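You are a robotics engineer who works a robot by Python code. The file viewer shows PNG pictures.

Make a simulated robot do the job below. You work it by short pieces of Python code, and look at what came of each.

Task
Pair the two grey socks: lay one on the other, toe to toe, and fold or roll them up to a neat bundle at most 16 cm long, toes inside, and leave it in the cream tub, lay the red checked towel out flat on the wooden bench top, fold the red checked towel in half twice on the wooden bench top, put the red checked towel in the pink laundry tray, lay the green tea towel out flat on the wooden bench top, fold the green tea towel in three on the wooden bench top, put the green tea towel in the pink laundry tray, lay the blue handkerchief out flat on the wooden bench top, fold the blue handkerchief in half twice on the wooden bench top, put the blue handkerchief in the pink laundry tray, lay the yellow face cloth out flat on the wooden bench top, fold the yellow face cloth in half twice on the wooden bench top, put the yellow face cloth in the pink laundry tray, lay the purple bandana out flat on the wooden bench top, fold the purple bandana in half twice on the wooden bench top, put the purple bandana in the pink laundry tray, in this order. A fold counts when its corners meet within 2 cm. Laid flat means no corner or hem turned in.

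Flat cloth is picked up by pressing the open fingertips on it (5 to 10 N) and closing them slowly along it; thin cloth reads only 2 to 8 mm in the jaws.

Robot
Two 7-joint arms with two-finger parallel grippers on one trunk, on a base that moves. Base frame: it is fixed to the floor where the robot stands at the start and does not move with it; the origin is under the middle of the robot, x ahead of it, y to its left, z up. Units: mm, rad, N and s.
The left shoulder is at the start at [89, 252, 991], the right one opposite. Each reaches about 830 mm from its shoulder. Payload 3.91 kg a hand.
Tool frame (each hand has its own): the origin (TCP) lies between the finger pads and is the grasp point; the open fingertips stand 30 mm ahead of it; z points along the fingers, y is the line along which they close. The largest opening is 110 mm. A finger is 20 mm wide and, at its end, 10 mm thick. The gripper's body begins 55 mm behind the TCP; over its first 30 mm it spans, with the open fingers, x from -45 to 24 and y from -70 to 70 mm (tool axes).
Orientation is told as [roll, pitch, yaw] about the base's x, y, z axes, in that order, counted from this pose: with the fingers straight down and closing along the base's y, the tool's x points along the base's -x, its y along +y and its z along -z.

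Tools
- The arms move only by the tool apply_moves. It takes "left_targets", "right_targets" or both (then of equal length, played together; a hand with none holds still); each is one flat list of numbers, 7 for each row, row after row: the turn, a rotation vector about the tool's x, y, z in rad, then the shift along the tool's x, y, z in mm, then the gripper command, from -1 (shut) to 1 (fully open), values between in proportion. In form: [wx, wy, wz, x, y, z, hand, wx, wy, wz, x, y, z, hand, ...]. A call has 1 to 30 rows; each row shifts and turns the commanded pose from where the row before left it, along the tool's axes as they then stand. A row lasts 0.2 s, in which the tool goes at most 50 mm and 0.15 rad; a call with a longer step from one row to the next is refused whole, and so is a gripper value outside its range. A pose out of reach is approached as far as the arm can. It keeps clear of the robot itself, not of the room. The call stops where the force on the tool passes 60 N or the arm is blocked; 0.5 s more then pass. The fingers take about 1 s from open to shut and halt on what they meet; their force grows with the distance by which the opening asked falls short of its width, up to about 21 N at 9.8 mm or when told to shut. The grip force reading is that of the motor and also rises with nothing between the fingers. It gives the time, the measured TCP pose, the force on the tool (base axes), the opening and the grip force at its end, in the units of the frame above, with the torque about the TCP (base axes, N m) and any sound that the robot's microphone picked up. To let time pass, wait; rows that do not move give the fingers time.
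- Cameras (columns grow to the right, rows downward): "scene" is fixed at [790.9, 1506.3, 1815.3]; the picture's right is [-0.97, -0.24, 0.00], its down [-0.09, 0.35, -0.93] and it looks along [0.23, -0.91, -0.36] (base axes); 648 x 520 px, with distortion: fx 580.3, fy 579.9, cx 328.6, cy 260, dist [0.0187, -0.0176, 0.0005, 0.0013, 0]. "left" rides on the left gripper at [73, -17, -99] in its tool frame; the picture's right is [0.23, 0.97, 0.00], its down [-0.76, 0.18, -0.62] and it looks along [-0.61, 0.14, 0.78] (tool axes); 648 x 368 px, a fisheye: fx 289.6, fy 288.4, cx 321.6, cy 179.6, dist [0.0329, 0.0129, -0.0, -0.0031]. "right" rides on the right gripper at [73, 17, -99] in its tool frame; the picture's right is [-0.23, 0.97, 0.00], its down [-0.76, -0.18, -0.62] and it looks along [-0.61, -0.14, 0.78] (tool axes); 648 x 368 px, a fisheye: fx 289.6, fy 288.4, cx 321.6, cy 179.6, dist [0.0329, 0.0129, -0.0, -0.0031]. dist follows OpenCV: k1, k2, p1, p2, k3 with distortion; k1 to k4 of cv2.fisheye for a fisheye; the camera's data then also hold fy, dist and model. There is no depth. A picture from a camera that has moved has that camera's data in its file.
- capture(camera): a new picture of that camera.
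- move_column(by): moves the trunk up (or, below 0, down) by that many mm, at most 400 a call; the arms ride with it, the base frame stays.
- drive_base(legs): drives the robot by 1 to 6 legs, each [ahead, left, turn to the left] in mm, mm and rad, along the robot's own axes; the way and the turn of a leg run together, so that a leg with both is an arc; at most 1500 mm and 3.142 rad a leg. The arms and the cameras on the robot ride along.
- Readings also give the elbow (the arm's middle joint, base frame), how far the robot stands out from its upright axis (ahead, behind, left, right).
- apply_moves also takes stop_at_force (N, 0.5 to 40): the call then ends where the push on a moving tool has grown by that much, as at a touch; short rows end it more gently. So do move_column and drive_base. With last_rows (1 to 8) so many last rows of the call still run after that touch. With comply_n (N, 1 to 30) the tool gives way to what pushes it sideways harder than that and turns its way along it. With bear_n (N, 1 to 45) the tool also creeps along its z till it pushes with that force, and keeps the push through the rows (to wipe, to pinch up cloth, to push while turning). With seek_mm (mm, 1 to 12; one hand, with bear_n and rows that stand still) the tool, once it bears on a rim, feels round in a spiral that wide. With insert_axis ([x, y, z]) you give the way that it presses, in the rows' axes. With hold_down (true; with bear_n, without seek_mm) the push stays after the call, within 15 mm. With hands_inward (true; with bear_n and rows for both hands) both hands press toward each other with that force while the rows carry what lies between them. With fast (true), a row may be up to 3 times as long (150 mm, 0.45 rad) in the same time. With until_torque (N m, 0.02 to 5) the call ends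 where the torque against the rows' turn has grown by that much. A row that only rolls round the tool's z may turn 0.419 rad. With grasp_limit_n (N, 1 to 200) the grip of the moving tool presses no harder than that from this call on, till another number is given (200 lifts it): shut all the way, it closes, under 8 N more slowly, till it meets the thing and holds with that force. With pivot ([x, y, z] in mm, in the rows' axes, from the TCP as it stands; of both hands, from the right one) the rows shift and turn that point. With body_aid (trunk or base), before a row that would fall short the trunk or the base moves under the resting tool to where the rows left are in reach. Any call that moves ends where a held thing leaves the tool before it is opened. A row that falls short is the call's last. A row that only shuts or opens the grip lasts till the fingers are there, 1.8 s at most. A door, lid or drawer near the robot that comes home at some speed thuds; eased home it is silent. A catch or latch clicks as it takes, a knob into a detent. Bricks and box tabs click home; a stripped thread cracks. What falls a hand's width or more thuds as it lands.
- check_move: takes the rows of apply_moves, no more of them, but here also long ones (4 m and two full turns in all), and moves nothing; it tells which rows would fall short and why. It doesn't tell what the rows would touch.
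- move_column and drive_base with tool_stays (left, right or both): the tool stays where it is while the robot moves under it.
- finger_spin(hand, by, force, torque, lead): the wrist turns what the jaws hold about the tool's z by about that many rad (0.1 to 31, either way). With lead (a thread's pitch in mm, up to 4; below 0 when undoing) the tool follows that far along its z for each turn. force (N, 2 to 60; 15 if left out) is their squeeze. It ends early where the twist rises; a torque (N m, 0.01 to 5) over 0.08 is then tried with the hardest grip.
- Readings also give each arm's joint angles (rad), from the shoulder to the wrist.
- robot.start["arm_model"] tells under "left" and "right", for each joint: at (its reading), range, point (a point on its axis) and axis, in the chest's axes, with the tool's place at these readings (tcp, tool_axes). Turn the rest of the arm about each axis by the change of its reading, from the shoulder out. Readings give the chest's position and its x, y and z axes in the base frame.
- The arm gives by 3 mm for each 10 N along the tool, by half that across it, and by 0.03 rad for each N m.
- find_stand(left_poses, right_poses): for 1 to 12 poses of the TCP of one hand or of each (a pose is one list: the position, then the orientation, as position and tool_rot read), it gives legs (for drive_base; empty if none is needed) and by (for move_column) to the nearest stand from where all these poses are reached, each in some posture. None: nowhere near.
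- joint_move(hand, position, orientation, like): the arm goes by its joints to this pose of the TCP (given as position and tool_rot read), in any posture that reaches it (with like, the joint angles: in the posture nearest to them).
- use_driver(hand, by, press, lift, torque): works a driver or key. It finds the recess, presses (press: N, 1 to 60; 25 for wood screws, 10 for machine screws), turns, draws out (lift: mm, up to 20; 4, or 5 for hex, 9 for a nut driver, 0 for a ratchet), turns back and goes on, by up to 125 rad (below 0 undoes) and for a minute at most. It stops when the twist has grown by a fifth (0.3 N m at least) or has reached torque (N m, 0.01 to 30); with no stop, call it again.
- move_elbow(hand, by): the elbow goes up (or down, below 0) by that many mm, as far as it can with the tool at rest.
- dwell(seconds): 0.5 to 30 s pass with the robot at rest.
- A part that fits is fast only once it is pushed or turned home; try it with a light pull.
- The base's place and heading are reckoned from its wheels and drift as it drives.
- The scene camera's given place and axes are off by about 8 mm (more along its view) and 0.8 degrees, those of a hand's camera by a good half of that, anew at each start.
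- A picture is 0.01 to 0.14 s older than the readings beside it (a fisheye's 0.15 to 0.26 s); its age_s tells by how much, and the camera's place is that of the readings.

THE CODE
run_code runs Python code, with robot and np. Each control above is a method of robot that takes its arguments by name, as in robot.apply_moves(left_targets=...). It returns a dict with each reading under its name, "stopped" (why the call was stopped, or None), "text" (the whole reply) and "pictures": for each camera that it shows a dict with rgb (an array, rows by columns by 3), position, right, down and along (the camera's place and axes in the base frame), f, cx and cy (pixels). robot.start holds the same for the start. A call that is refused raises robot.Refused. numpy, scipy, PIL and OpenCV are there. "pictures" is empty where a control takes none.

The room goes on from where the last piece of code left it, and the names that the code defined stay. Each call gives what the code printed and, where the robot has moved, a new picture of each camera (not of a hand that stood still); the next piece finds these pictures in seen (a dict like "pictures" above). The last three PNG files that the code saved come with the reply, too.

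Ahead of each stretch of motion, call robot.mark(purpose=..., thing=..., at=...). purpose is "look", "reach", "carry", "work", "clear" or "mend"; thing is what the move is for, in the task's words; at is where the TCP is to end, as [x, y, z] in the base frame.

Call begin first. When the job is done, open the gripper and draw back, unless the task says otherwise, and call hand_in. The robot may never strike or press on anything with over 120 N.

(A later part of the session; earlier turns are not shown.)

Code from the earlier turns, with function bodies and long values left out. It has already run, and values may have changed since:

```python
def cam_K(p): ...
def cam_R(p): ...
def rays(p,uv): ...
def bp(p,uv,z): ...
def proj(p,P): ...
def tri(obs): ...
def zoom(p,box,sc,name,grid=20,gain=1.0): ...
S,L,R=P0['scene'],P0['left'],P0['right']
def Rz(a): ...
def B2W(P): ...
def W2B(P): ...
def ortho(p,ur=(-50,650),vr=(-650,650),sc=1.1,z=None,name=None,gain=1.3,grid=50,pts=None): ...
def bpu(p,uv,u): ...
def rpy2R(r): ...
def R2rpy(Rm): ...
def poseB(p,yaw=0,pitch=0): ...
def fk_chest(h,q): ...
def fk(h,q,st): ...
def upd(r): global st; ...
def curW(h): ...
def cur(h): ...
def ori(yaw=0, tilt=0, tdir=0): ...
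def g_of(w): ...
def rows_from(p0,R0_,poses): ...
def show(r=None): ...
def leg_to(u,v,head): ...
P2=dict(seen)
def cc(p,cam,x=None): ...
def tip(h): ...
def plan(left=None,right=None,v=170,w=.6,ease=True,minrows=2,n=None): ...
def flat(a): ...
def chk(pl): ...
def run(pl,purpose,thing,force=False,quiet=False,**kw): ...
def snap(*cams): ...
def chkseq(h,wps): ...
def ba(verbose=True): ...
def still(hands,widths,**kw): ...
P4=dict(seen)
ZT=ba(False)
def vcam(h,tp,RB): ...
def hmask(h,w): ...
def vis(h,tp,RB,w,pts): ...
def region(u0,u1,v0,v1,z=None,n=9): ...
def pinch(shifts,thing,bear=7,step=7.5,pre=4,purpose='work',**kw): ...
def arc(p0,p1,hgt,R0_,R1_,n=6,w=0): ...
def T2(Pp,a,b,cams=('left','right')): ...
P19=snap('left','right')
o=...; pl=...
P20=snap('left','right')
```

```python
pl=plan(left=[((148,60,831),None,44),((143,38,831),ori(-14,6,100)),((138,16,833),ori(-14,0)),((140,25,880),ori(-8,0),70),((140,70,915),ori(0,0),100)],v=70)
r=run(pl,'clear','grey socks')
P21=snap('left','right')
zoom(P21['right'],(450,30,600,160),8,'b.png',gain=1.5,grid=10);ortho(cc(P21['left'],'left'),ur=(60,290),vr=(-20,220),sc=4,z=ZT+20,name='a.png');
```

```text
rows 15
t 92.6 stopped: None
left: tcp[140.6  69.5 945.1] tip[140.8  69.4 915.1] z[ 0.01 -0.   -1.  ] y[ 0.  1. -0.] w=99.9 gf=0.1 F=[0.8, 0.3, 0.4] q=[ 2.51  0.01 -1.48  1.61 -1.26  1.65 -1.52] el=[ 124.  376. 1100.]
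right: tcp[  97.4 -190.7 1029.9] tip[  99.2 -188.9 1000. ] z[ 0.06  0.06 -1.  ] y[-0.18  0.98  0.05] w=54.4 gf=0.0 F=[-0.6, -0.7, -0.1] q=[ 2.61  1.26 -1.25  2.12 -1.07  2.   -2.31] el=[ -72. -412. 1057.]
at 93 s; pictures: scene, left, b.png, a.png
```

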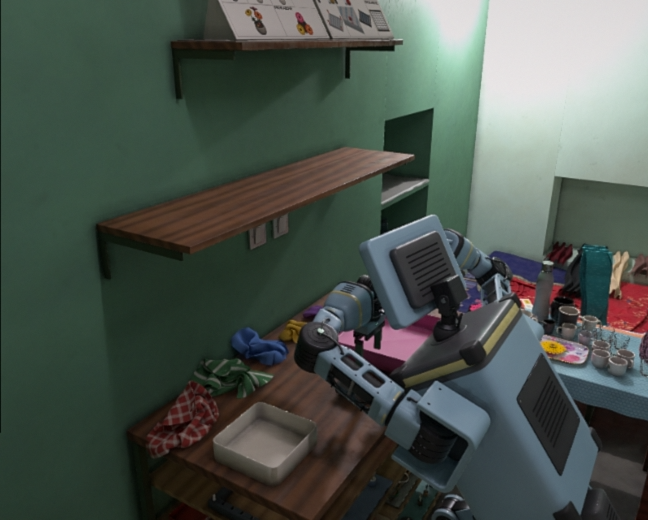

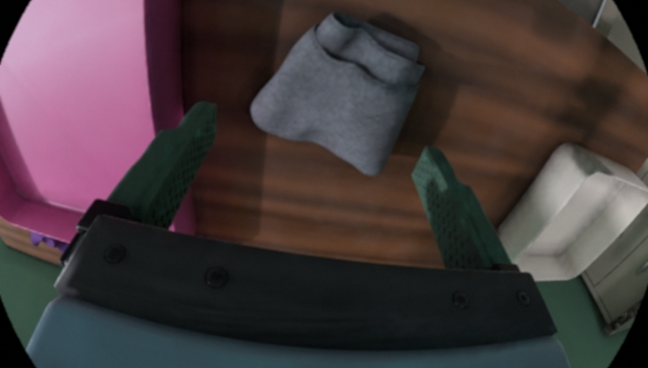

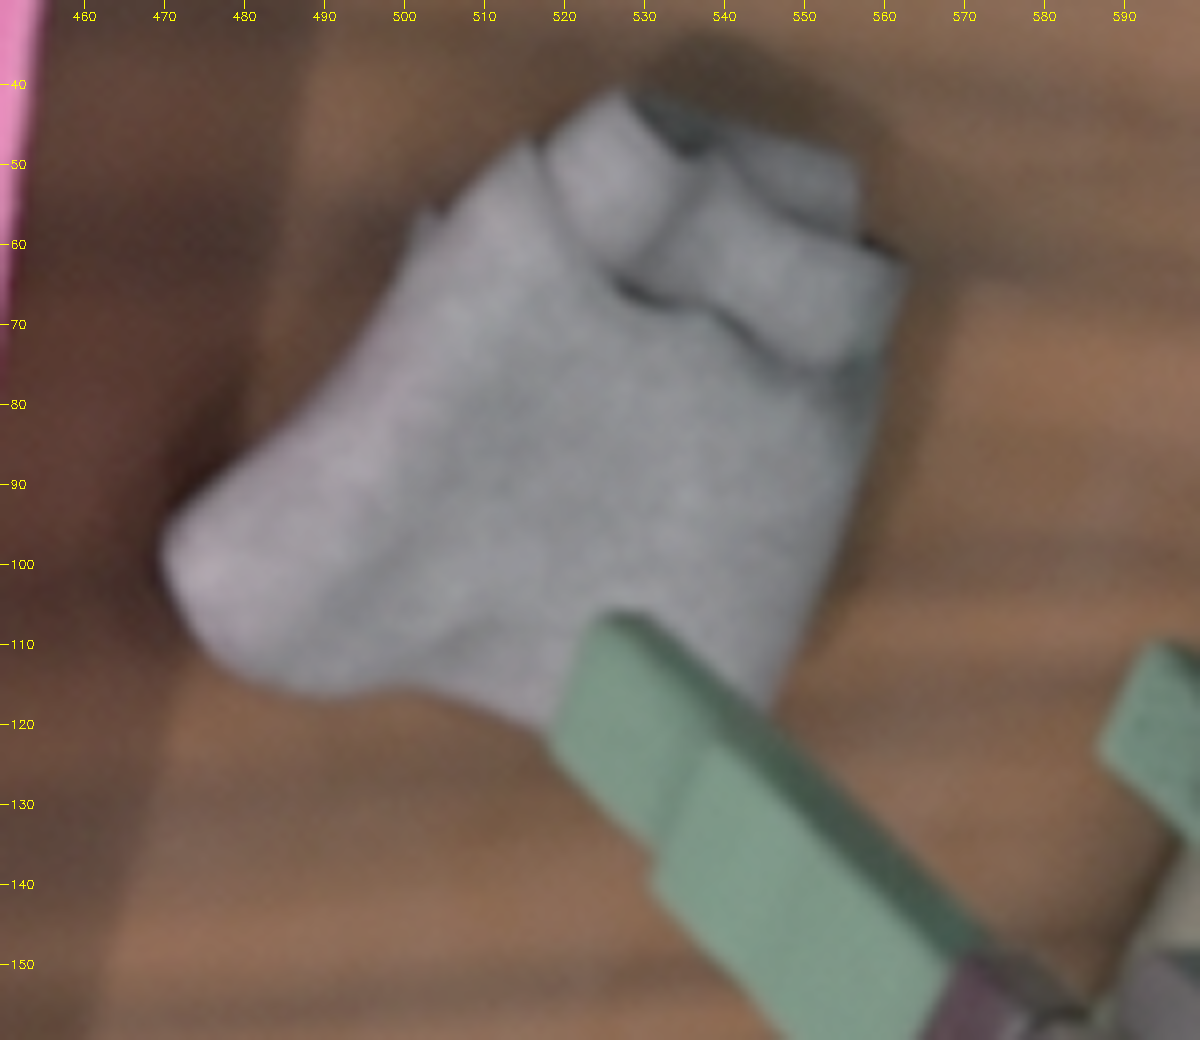

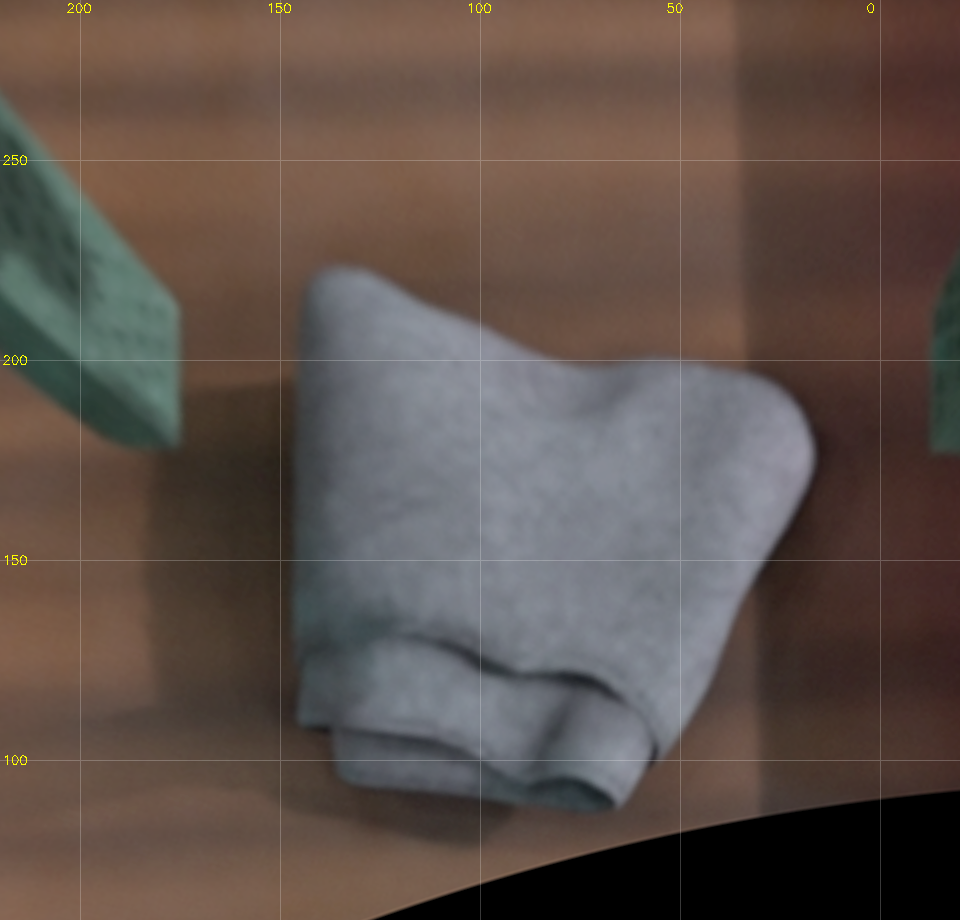

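```python
o=ori(0,9,-90)
r=run(plan(left=[((152,112,870),o,74),((155,115,821),o,74)],v=110),'reach','grey socks',quiet=True)
r=pinch({'left':(0,-20,0)},'grey socks',bear=4,pre=5,step=10,grasp_limit_n=8)
P22=snap('left','right')
zoom(P22['right'],(450,30,600,160),8,'b.png',gain=1.5,grid=10)
```

```text
t 97.7 stopped: None
left: tcp[153.5  96.8 844.3] tip[153.3  92.  814.7] z[-0.01 -0.16 -0.99] y[-0.    0.99 -0.16] w=34.8 gf=3.1 F=[-0.4, -1.3, 4.2] q=[ 2.3   0.19 -1.57  1.81 -1.47  1.4  -1.52] el=[ 138.  435. 1032.]
right: tcp[  97.1 -190.7 1029.9] tip[  99.  -188.8 1000. ] z[ 0.06  0.06 -1.  ] y[-0.18  0.98  0.05] w=54.4 gf=0.0 F=[0.1, 0.8, 0.1] q=[ 2.6   1.26 -1.25  2.12 -1.07  1.99 -2.31] el=[ -72. -412. 1056.]
at 98 s; pictures: scene, left, b.png
```

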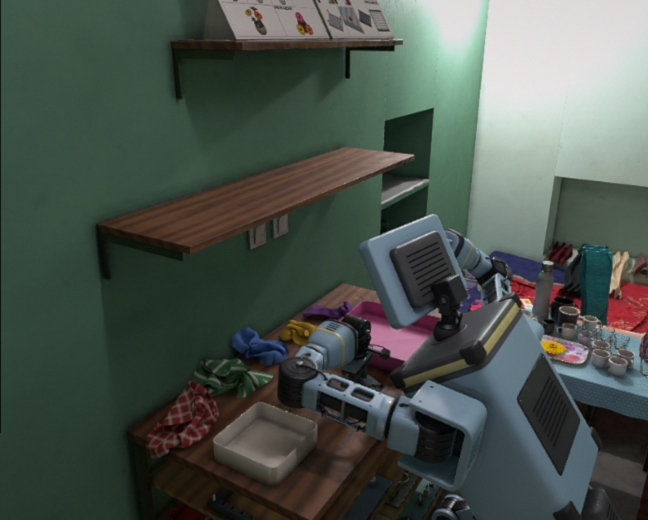

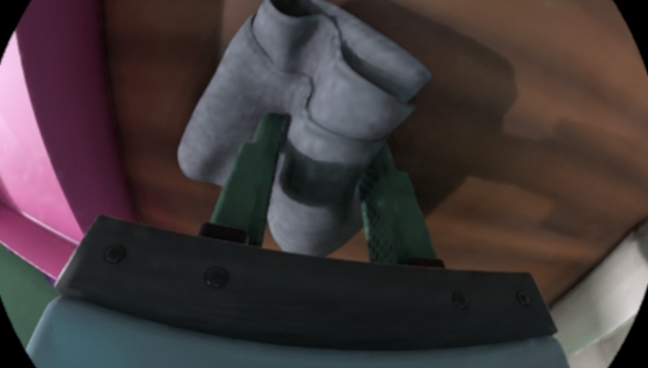

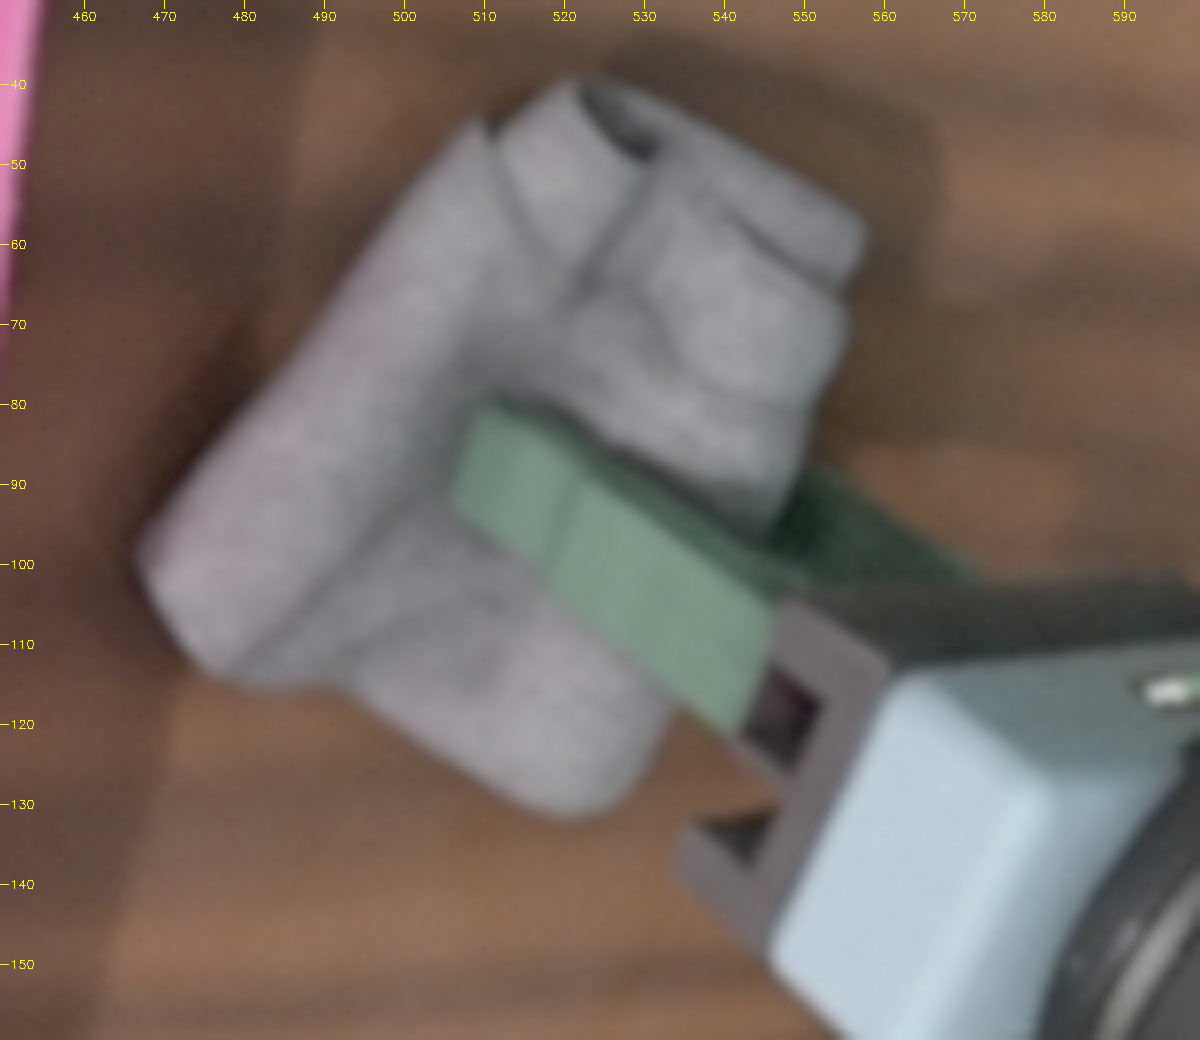

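```python
pl=plan(left=[((153,92,822),),((156,100,870),),((175,190,925),ori(0,5,-90))],v=70)
r=run(pl,'carry','grey socks')
P23=snap('left','right')
zoom(P23['right'],(470,30,648,190),6,'b.png',gain=1.5,grid=10)
```

```text
rows 14
t 101.1 stopped: None
left: tcp[175.8 194.4 953.3] tip[175.8 192.  923.4] z[ 0.   -0.08 -1.  ] y[-0.    1.   -0.08] w=21.2 gf=6.9 F=[0.1, 0.3, -0.7] q=[ 2.48  0.41 -1.44  1.83 -1.25  1.65 -1.67] el=[ 115.  507. 1081.]
right: tcp[  97.2 -190.7 1029.9] tip[  99.1 -188.8 1000. ] z[ 0.06  0.06 -1.  ] y[-0.18  0.98  0.05] w=54.4 gf=0.3 F=[0.4, -0.3, 1.1] q=[ 2.62  1.26 -1.25  2.11 -1.06  2.   -2.31] el=[ -72. -412. 1053.]
at 101 s; pictures: scene, left, b.png
```

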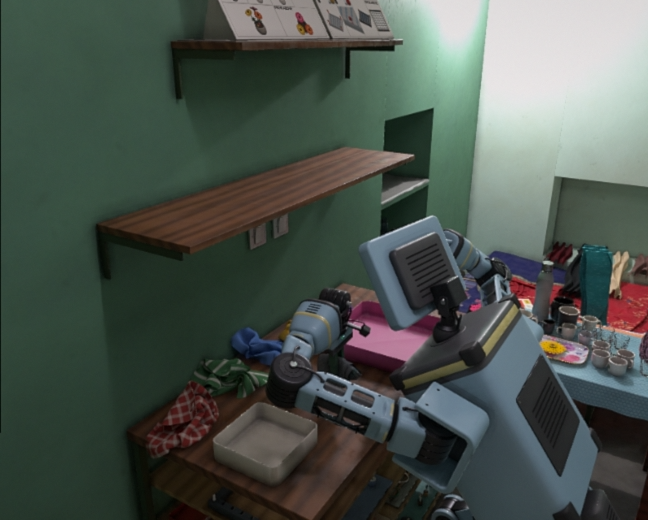

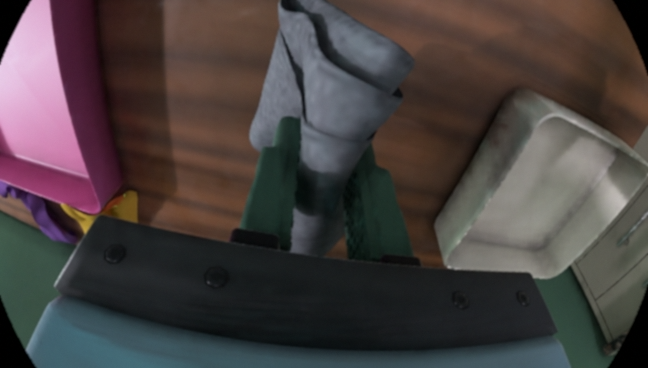

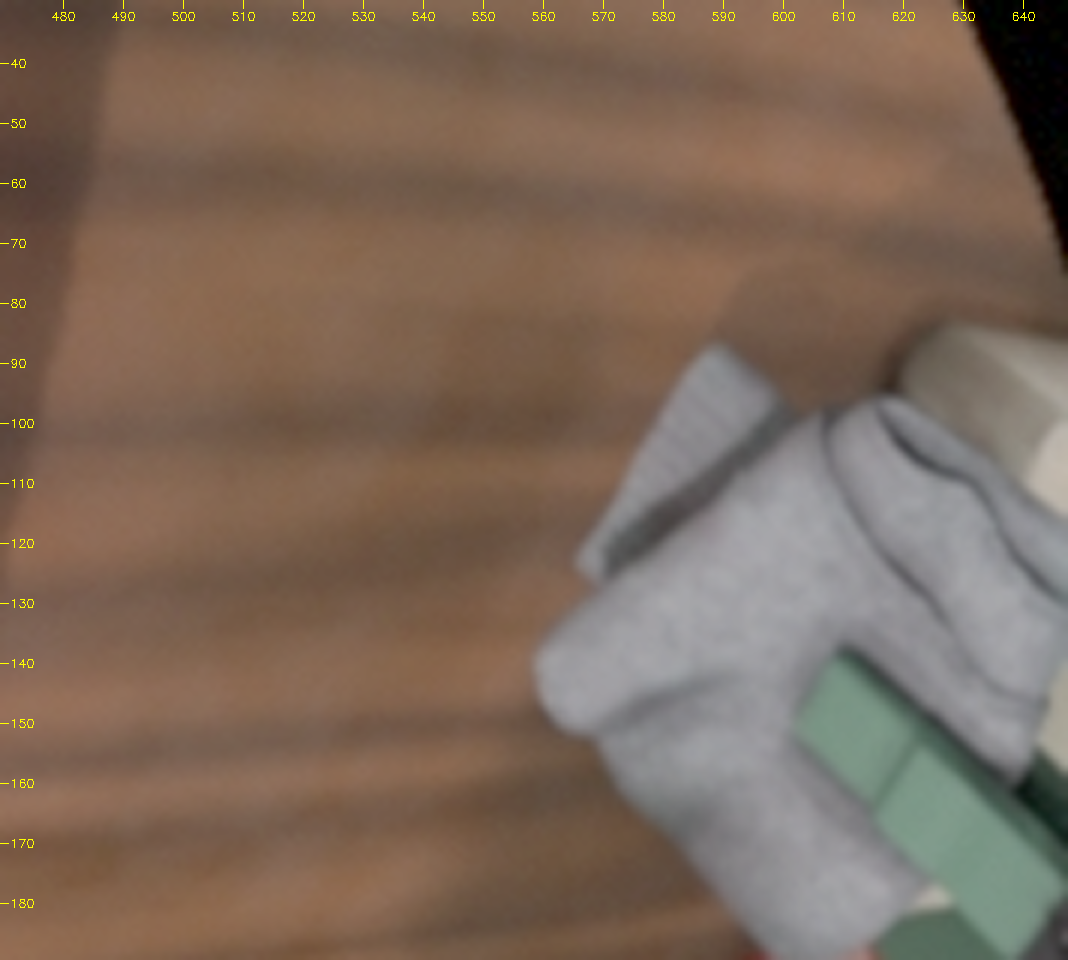

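```python
o=ori(0,5,-90)
pl=plan(left=[((205,310,945),o),((226,415,940),o),((228,428,880),o),((228,448,845),o),((228,466,821),ori(0,8,-90))],v=110)
r=run(pl,'carry','grey socks',quiet=True)
pl=plan(left=[((228,468,822),None,45),((228,468,830),None,72),((222,462,880),ori(0,0),80),((200,440,950),ori(0,0),80)],v=70)
r=run(pl,'clear','grey socks',grasp_limit_n=200)
P24=snap('left','scene')
ortho(cc(P24['left'],'left'),ur=(110,350),vr=(330,570),sc=4,z=ZT+20,name='a.png');
```

```text
rows 14
t 113.3 stopped: None
left: tcp[198.5 437.6 978.4] tip[198.4 437.9 948.4] z[-0.    0.01 -1.  ] y[0.   1.   0.01] w=79.8 gf=0.0 F=[-0.1, 0.2, -1.3] q=[ 2.52  0.96 -1.44  1.87 -1.27  1.9  -2.17] el=[  15.  657. 1065.]
right: tcp[  97.3 -190.6 1029.8] tip[  99.2 -188.8  999.9] z[ 0.06  0.06 -1.  ] y[-0.18  0.98  0.05] w=54.4 gf=0.1 F=[-0.3, 0.3, -0.2] q=[ 2.61  1.26 -1.25  2.11 -1.06  2.   -2.31] el=[ -71. -410. 1054.]
at 113 s; pictures: scene, left, a.png
```

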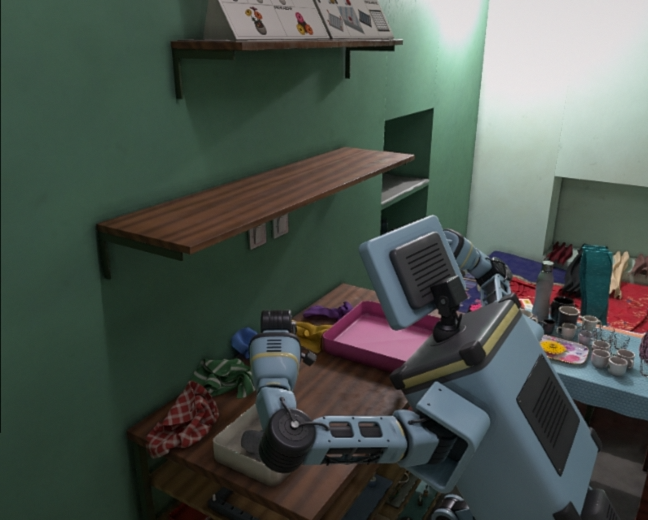

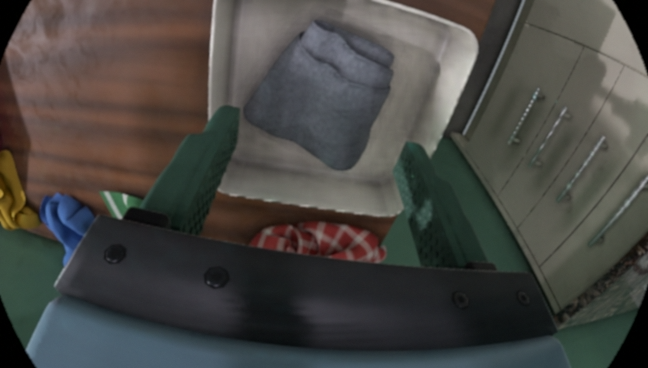

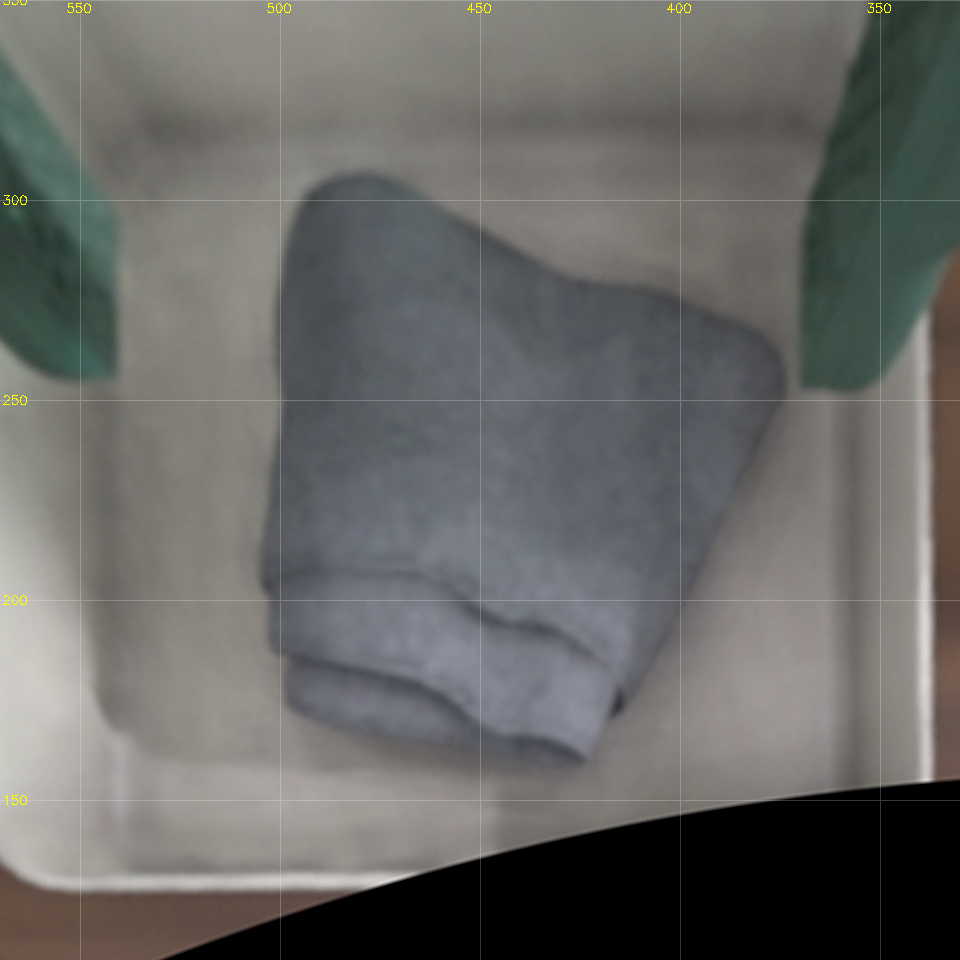

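```python
pl=plan(left=[((420,455,975),ori(-8,22,0),110)],v=170)
r=run(pl,'reach','red checked towel')
P25=snap('left','scene')
zoom(P25['left'],(130,0,520,260),3.8,'a.png',gain=1.5,grid=10);zoom(S,(135,345,280,470),8,'b.png',gain=1.5,grid=10)
zoom(P25['scene'],(200,390,330,490),8,'c.png',gain=1.5,grid=10)
```

```text
rows 9
t 115.6 stopped: None
left: tcp[ 407.6  455.9 1002.3] tip[418.8 455.8 974.5] z[ 0.37 -0.   -0.93] y[0.13 0.99 0.05] w=109.1 gf=0.0 F=[0.1, 0.0, 0.4] q=[ 2.46  0.67 -1.43  1.21 -1.68  1.59 -2.75] el=[  80.  585. 1070.]
right: tcp[  97.2 -190.6 1029.9] tip[  99.  -188.7 1000. ] z[ 0.06  0.06 -1.  ] y[-0.18  0.98  0.05] w=54.4 gf=0.1 F=[0.0, -0.5, 0.1] q=[ 2.61  1.26 -1.25  2.12 -1.07  2.   -2.31] el=[ -71. -411. 1057.]
at 116 s; pictures: scene, left, a.png, b.png, c.png
```

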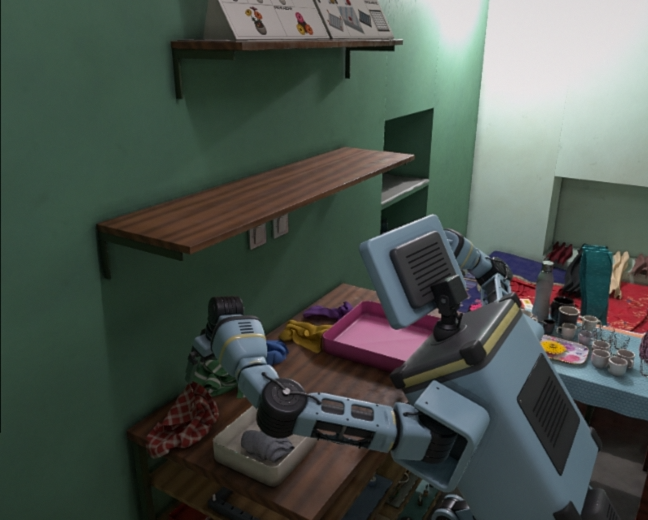

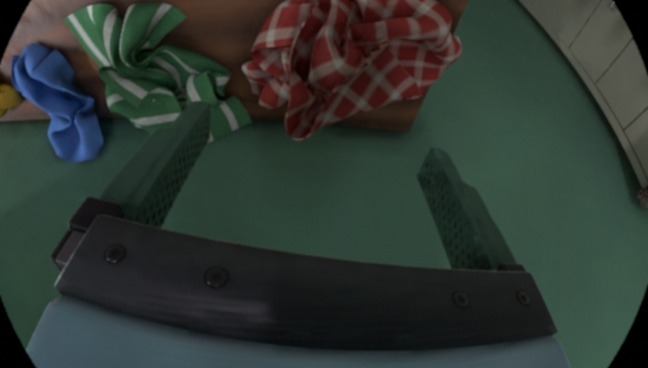

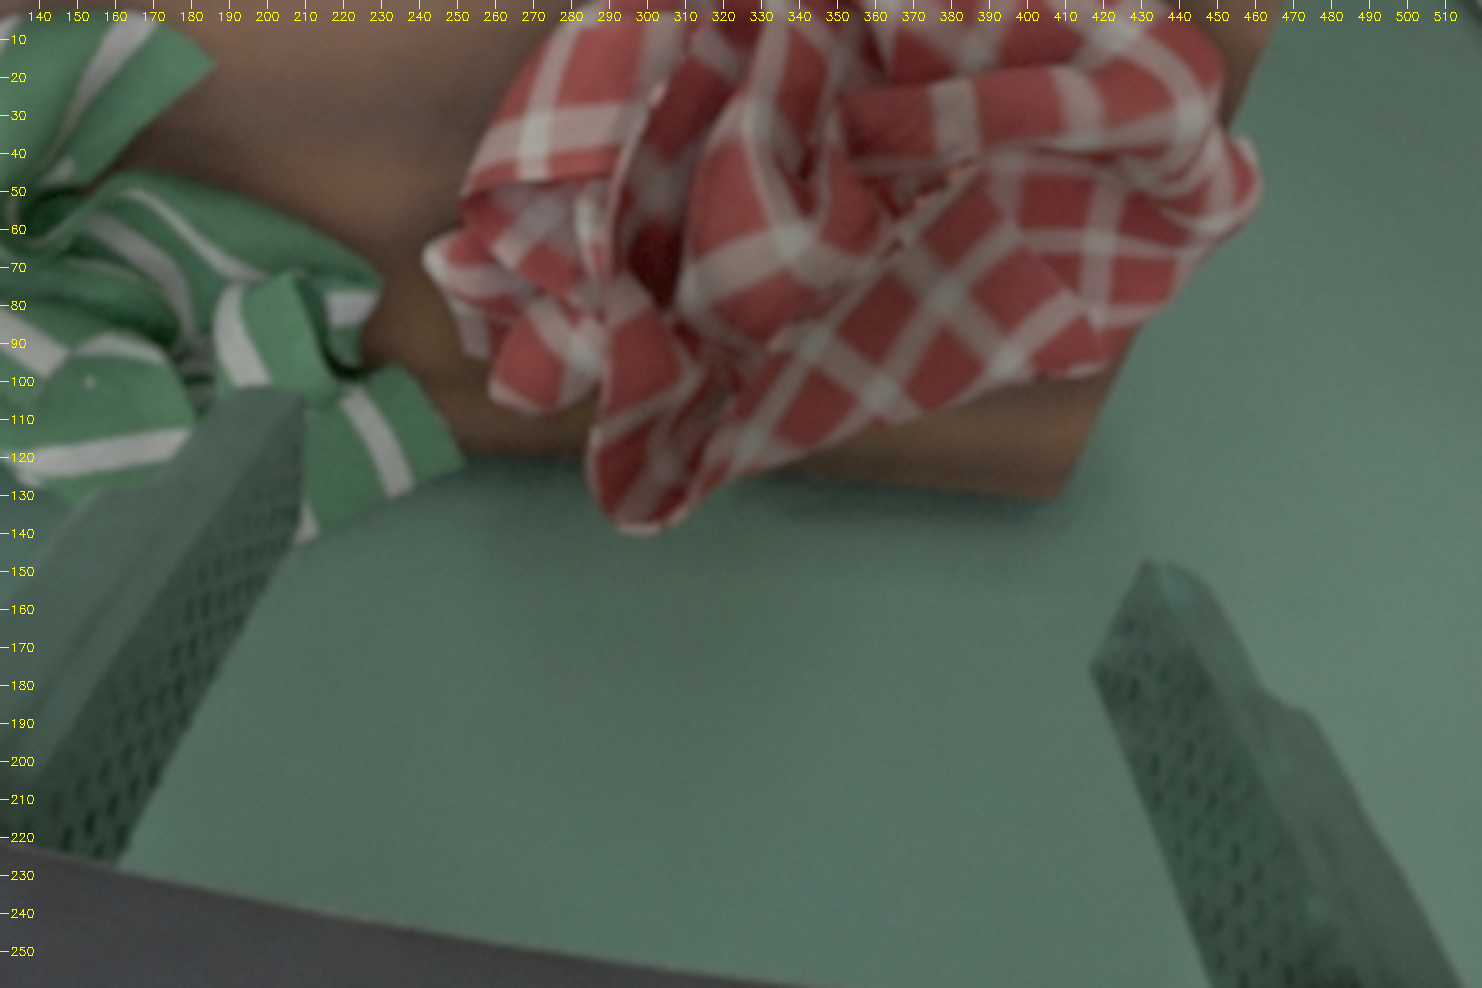

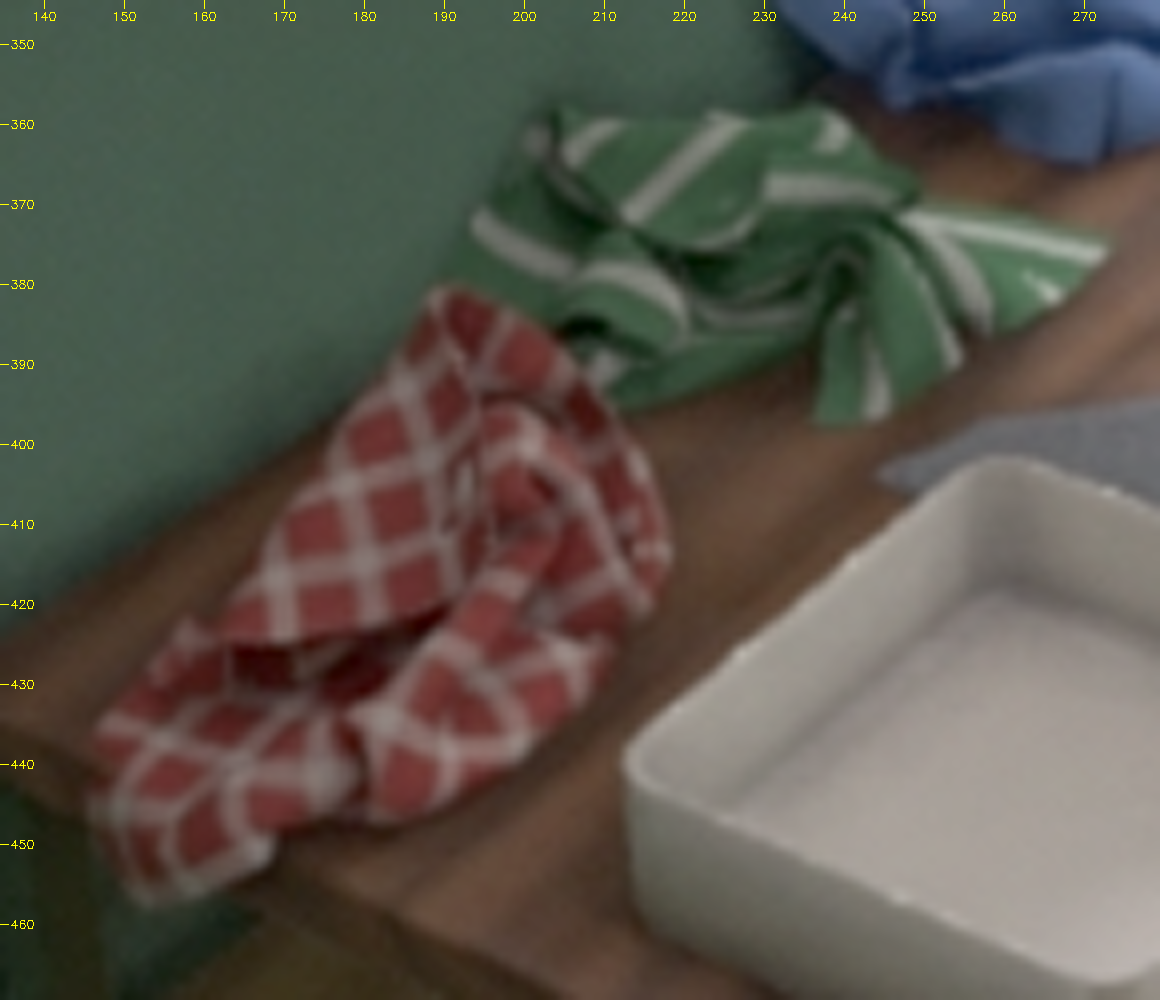

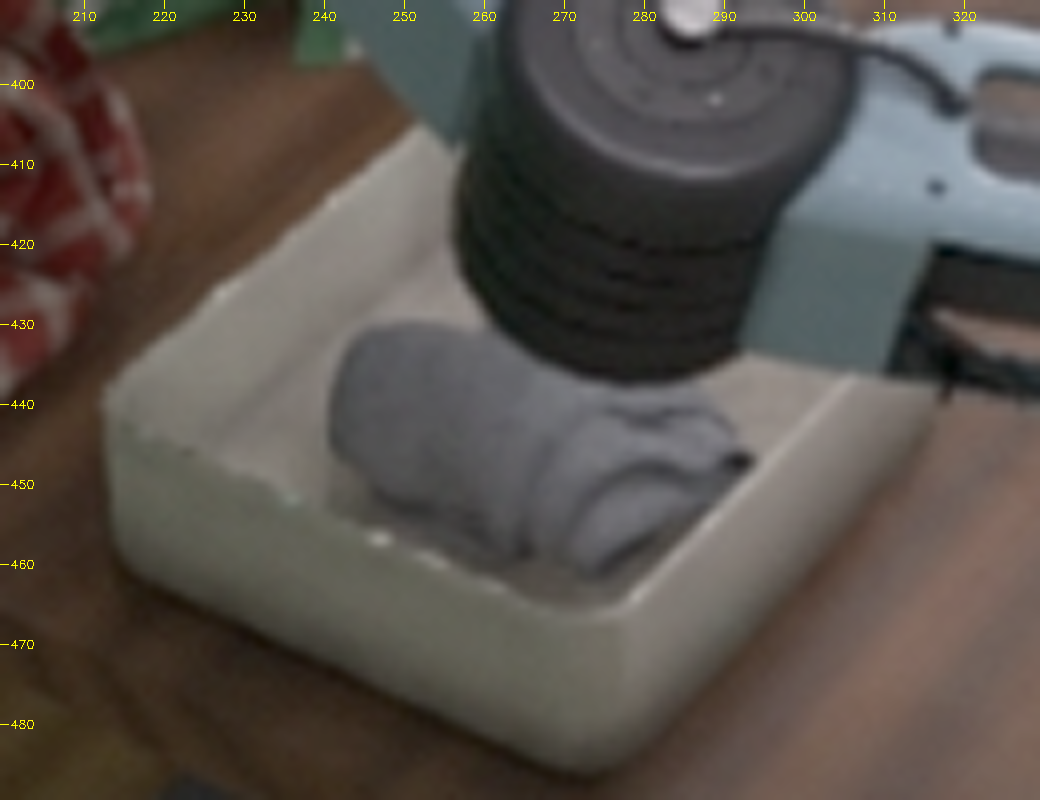

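```python
def TT(*obs):
    X,e=tri([(cc(p,c),uv) for p,c,uv in obs]);return W2B(X).round(),[float(x) for x in e]
a=TT((P24['left'],'left',(316,20)),(P25['scene'],'scene',(294,447)));b=TT((P24['left'],'left',(343,169)),(P25['scene'],'scene',(241,437)));print(a,b,np.linalg.norm(a[0]-b[0]))
Lr=P25['left']
for n,u1,u2 in [('peak',(298,139),(190,380.5)),('x1',(344,90),(188,403)),('x2',(362,105),(177,405)),('x3',(378,79),(180,416)),('x4',(395,95),(168.5,417)),('x5',(327,117),(185,392.5)),('top',(337,65),(200,398.5)),('left',(460,48),(152,456))]:
    print(n,TT((Lr,'left',u1),(S,'scene',u2)))
ortho(cc(Lr,'left'),ur=(380,640),vr=(320,640),sc=4,z=850,name='a.png',gain=1.5);
zoom(P2['left'],(290,210,430,280),9,'b.png',gain=1.4,grid=10);zoom(P4['left'],(40,55,200,230),6,'c.png',gain=1.4,grid=10)
```

```text
(array([161., 427., 822.]), [2.3, 2.3]) (array([293., 482., 836.]), [0.7, 0.7]) 143.68368035375485
peak (array([503., 440., 911.]), [0.3, 0.3])
x1 (array([480., 477., 869.]), [0.9, 0.9])
x2 (array([501., 498., 866.]), [0.2, 0.2])
x3 (array([481., 510., 847.]), [1.5, 1.5])
x4 (array([500., 532., 849.]), [0.1, 0.1])
x5 (array([501., 464., 886.]), [0.6, 0.6])
top (array([441., 467., 889.]), [2.1, 2.1])
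left (array([475., 615., 786.]), [5.5, 5.5])
at 116 s; pictures: a.png, b.png, c.png
```

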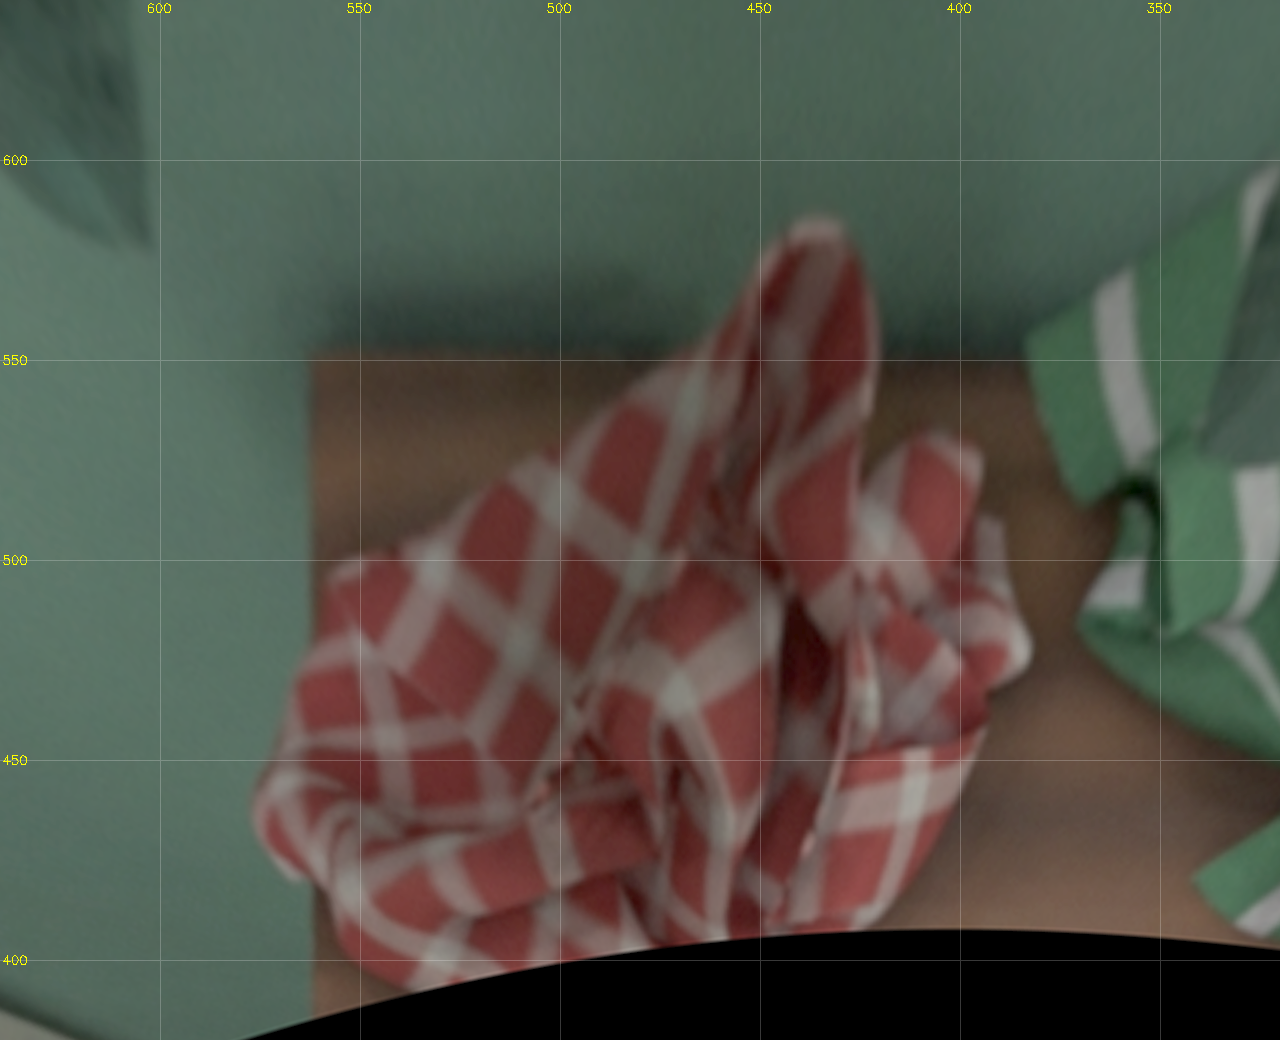

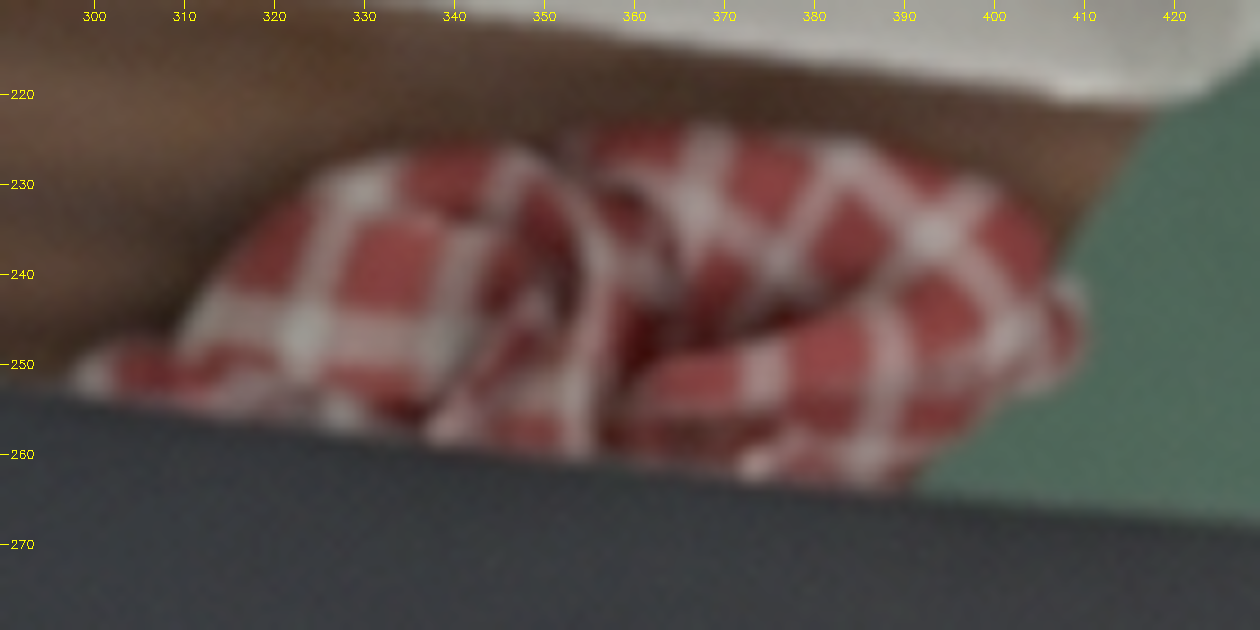

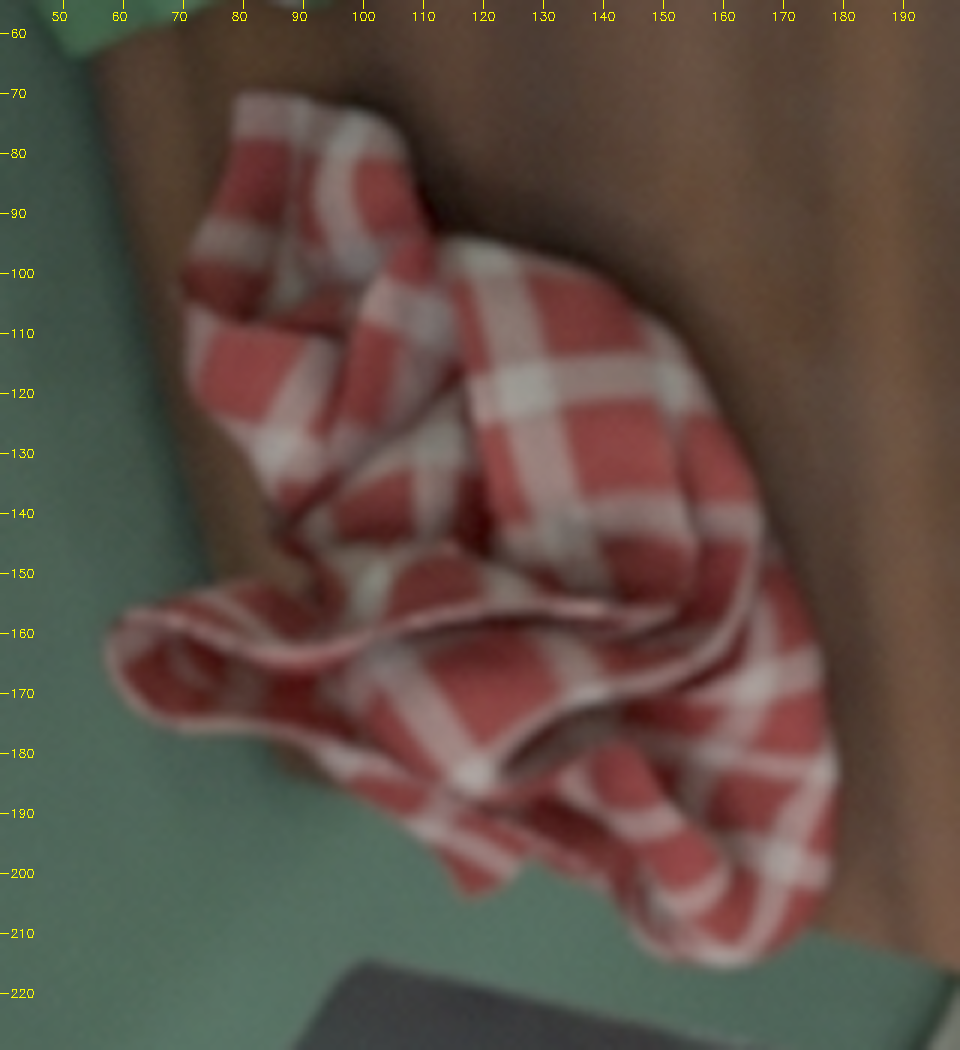

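```python
L4=P4['left']
print('C2',TT((Lr,'left',(386,44)),(S,'scene',(191,421))))
print('C2 hem a',TT((Lr,'left',(399,61)),(S,'scene',(181,422.5))),TT((Lr,'left',(418,85)),(S,'scene',(170,424))))
print('hem b',TT((Lr,'left',(366,62)),(S,'scene',(190,413))))
print('peak',TT((Lr,'left',(298,139)),(S,'scene',(190,380.5)),(L4,'left',(58,163))))
print('C1',TT((Lr,'left',(303,23)),(L4,'left',(137,156))),TT((Lr,'left',(316,8)),(L4,'left',(153,156))))
for n,X in dict(C2=(445,505,850),x1=(480,477,869),x3=(481,510,847),top=(441,467,889),x4=(500,532,849)).items(): print(n,proj(cc(L4,'left'),B2W(X)).round(),proj(cc(P2['right'],'right'),B2W(X)).round())
zoom(Lr,(270,0,470,140),7.5,'a.png',gain=1.7,grid=10)
```

```text
C2 (array([442., 509., 845.]), [1.4, 1.4])
C2 hem a (array([461., 526., 843.]), [0.5, 0.5]) (array([479., 550., 849.]), [2.9, 2.9])
hem b (array([458., 494., 855.]), [0.5, 0.5])
peak (array([507., 438., 907.]), [2.0, 1.3, 1.3])
C1 (array([422., 439., 861.]), [0.9, 0.9]) (array([415., 448., 844.]), [1.4, 1.4])
C2 [[137. 189.]] [[614. 186.]]
x1 [[102. 176.]] [[605. 206.]]
x3 [[117. 184.]] [[609. 197.]]
top [[116. 187.]] [[614. 200.]]
x4 [[109. 194.]] [[612. 201.]]
at 116 s; pictures: a.png
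```

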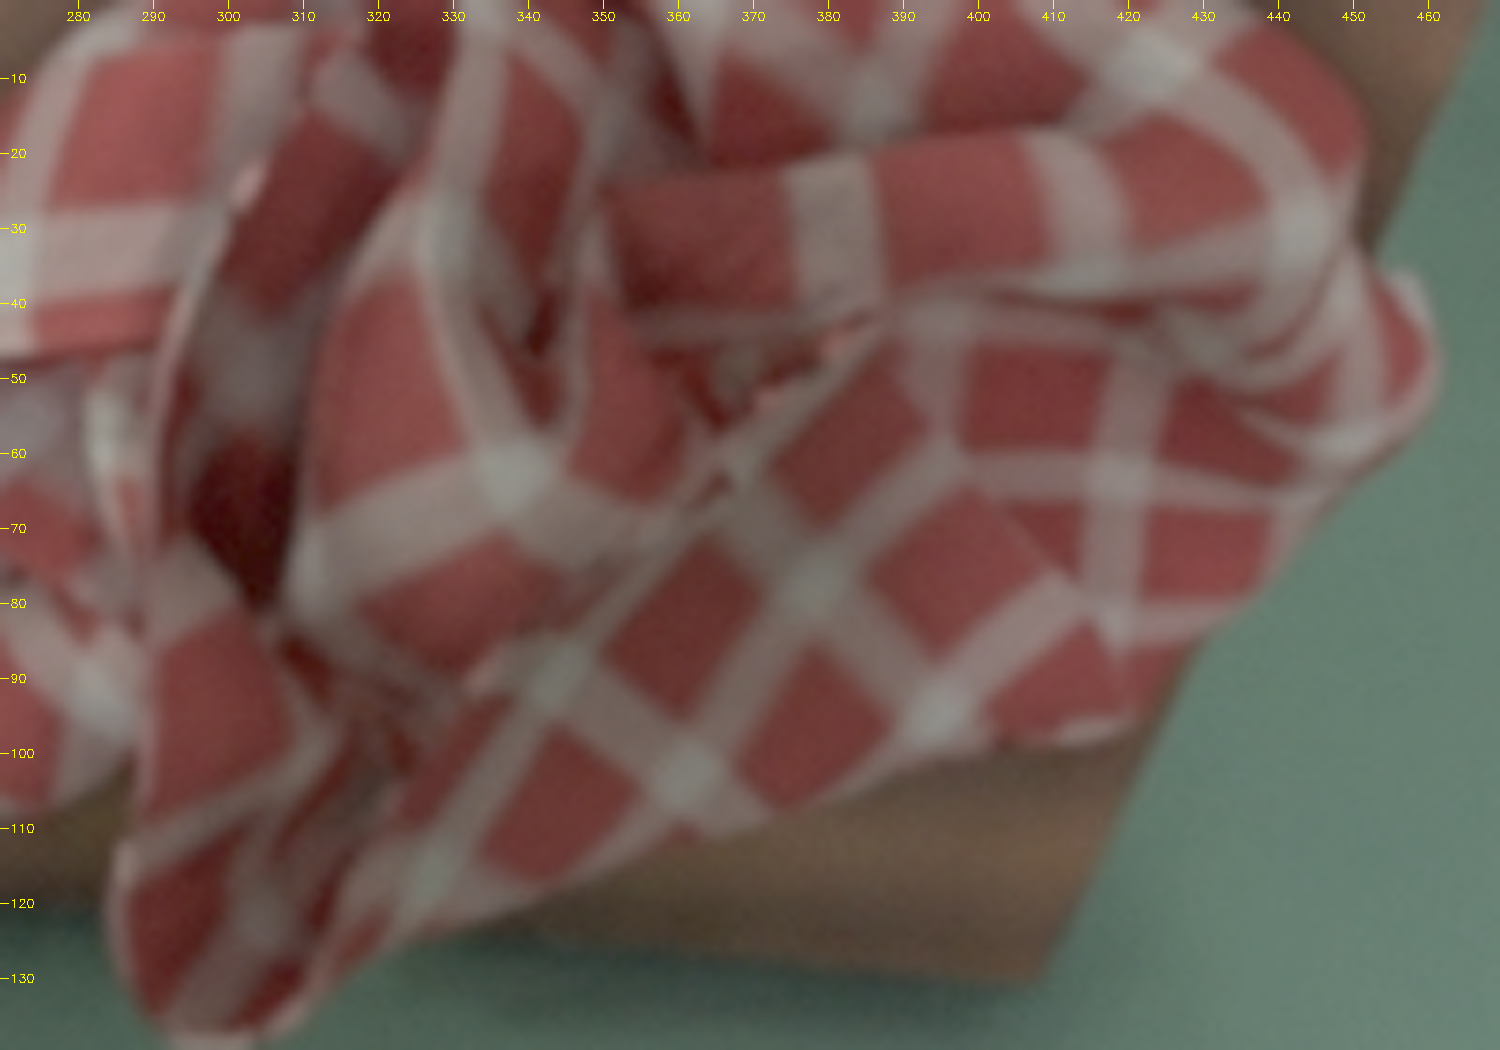

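```python
o=ori(48,40,-42);d=np.array([.74,-.67,0]);G=np.array([471,507,848.])
pre=G-12*d-45*o[:,2]
pl=plan(left=[(pre-50*o[:,2]+[0,0,15],ori(35,35,-30),60),(pre,o,36)],v=120)
r=run(pl,'reach','red checked towel')
P26=snap('left','scene')
zoom(P26['left'],(180,0,480,220),5,'a.png',gain=1.6,grid=10)
cl=cc(P26['left'],'left');print(proj(cl,B2W([(442,509,845),(455,521,844),(461,526,843),(458,494,855)])).round())
```

```text
rows 12
t 118.8 stopped: None
left: tcp[428.1 547.8 905.3] tip[442.4 534.9 882.3] z[ 0.47 -0.43 -0.77] y[-0.57  0.51 -0.64] w=36.2 gf=0.1 F=[0.3, -0.1, 0.1] q=[ 2.16  0.92 -1.29  1.1  -1.33  1.2  -2.17] el=[ 35. 648. 994.]
right: tcp[  97.3 -190.6 1029.9] tip[  99.2 -188.8 1000. ] z[ 0.06  0.06 -1.  ] y[-0.18  0.98  0.05] w=54.4 gf=0.1 F=[1.1, -0.3, -0.2] q=[ 2.63  1.26 -1.27  2.11 -1.06  2.   -2.31] el=[ -74. -410. 1056.]
[[348.  85.]
 [339. 110.]
 [336. 120.]
 [309.  73.]]
at 119 s; pictures: scene, left, a.png
```

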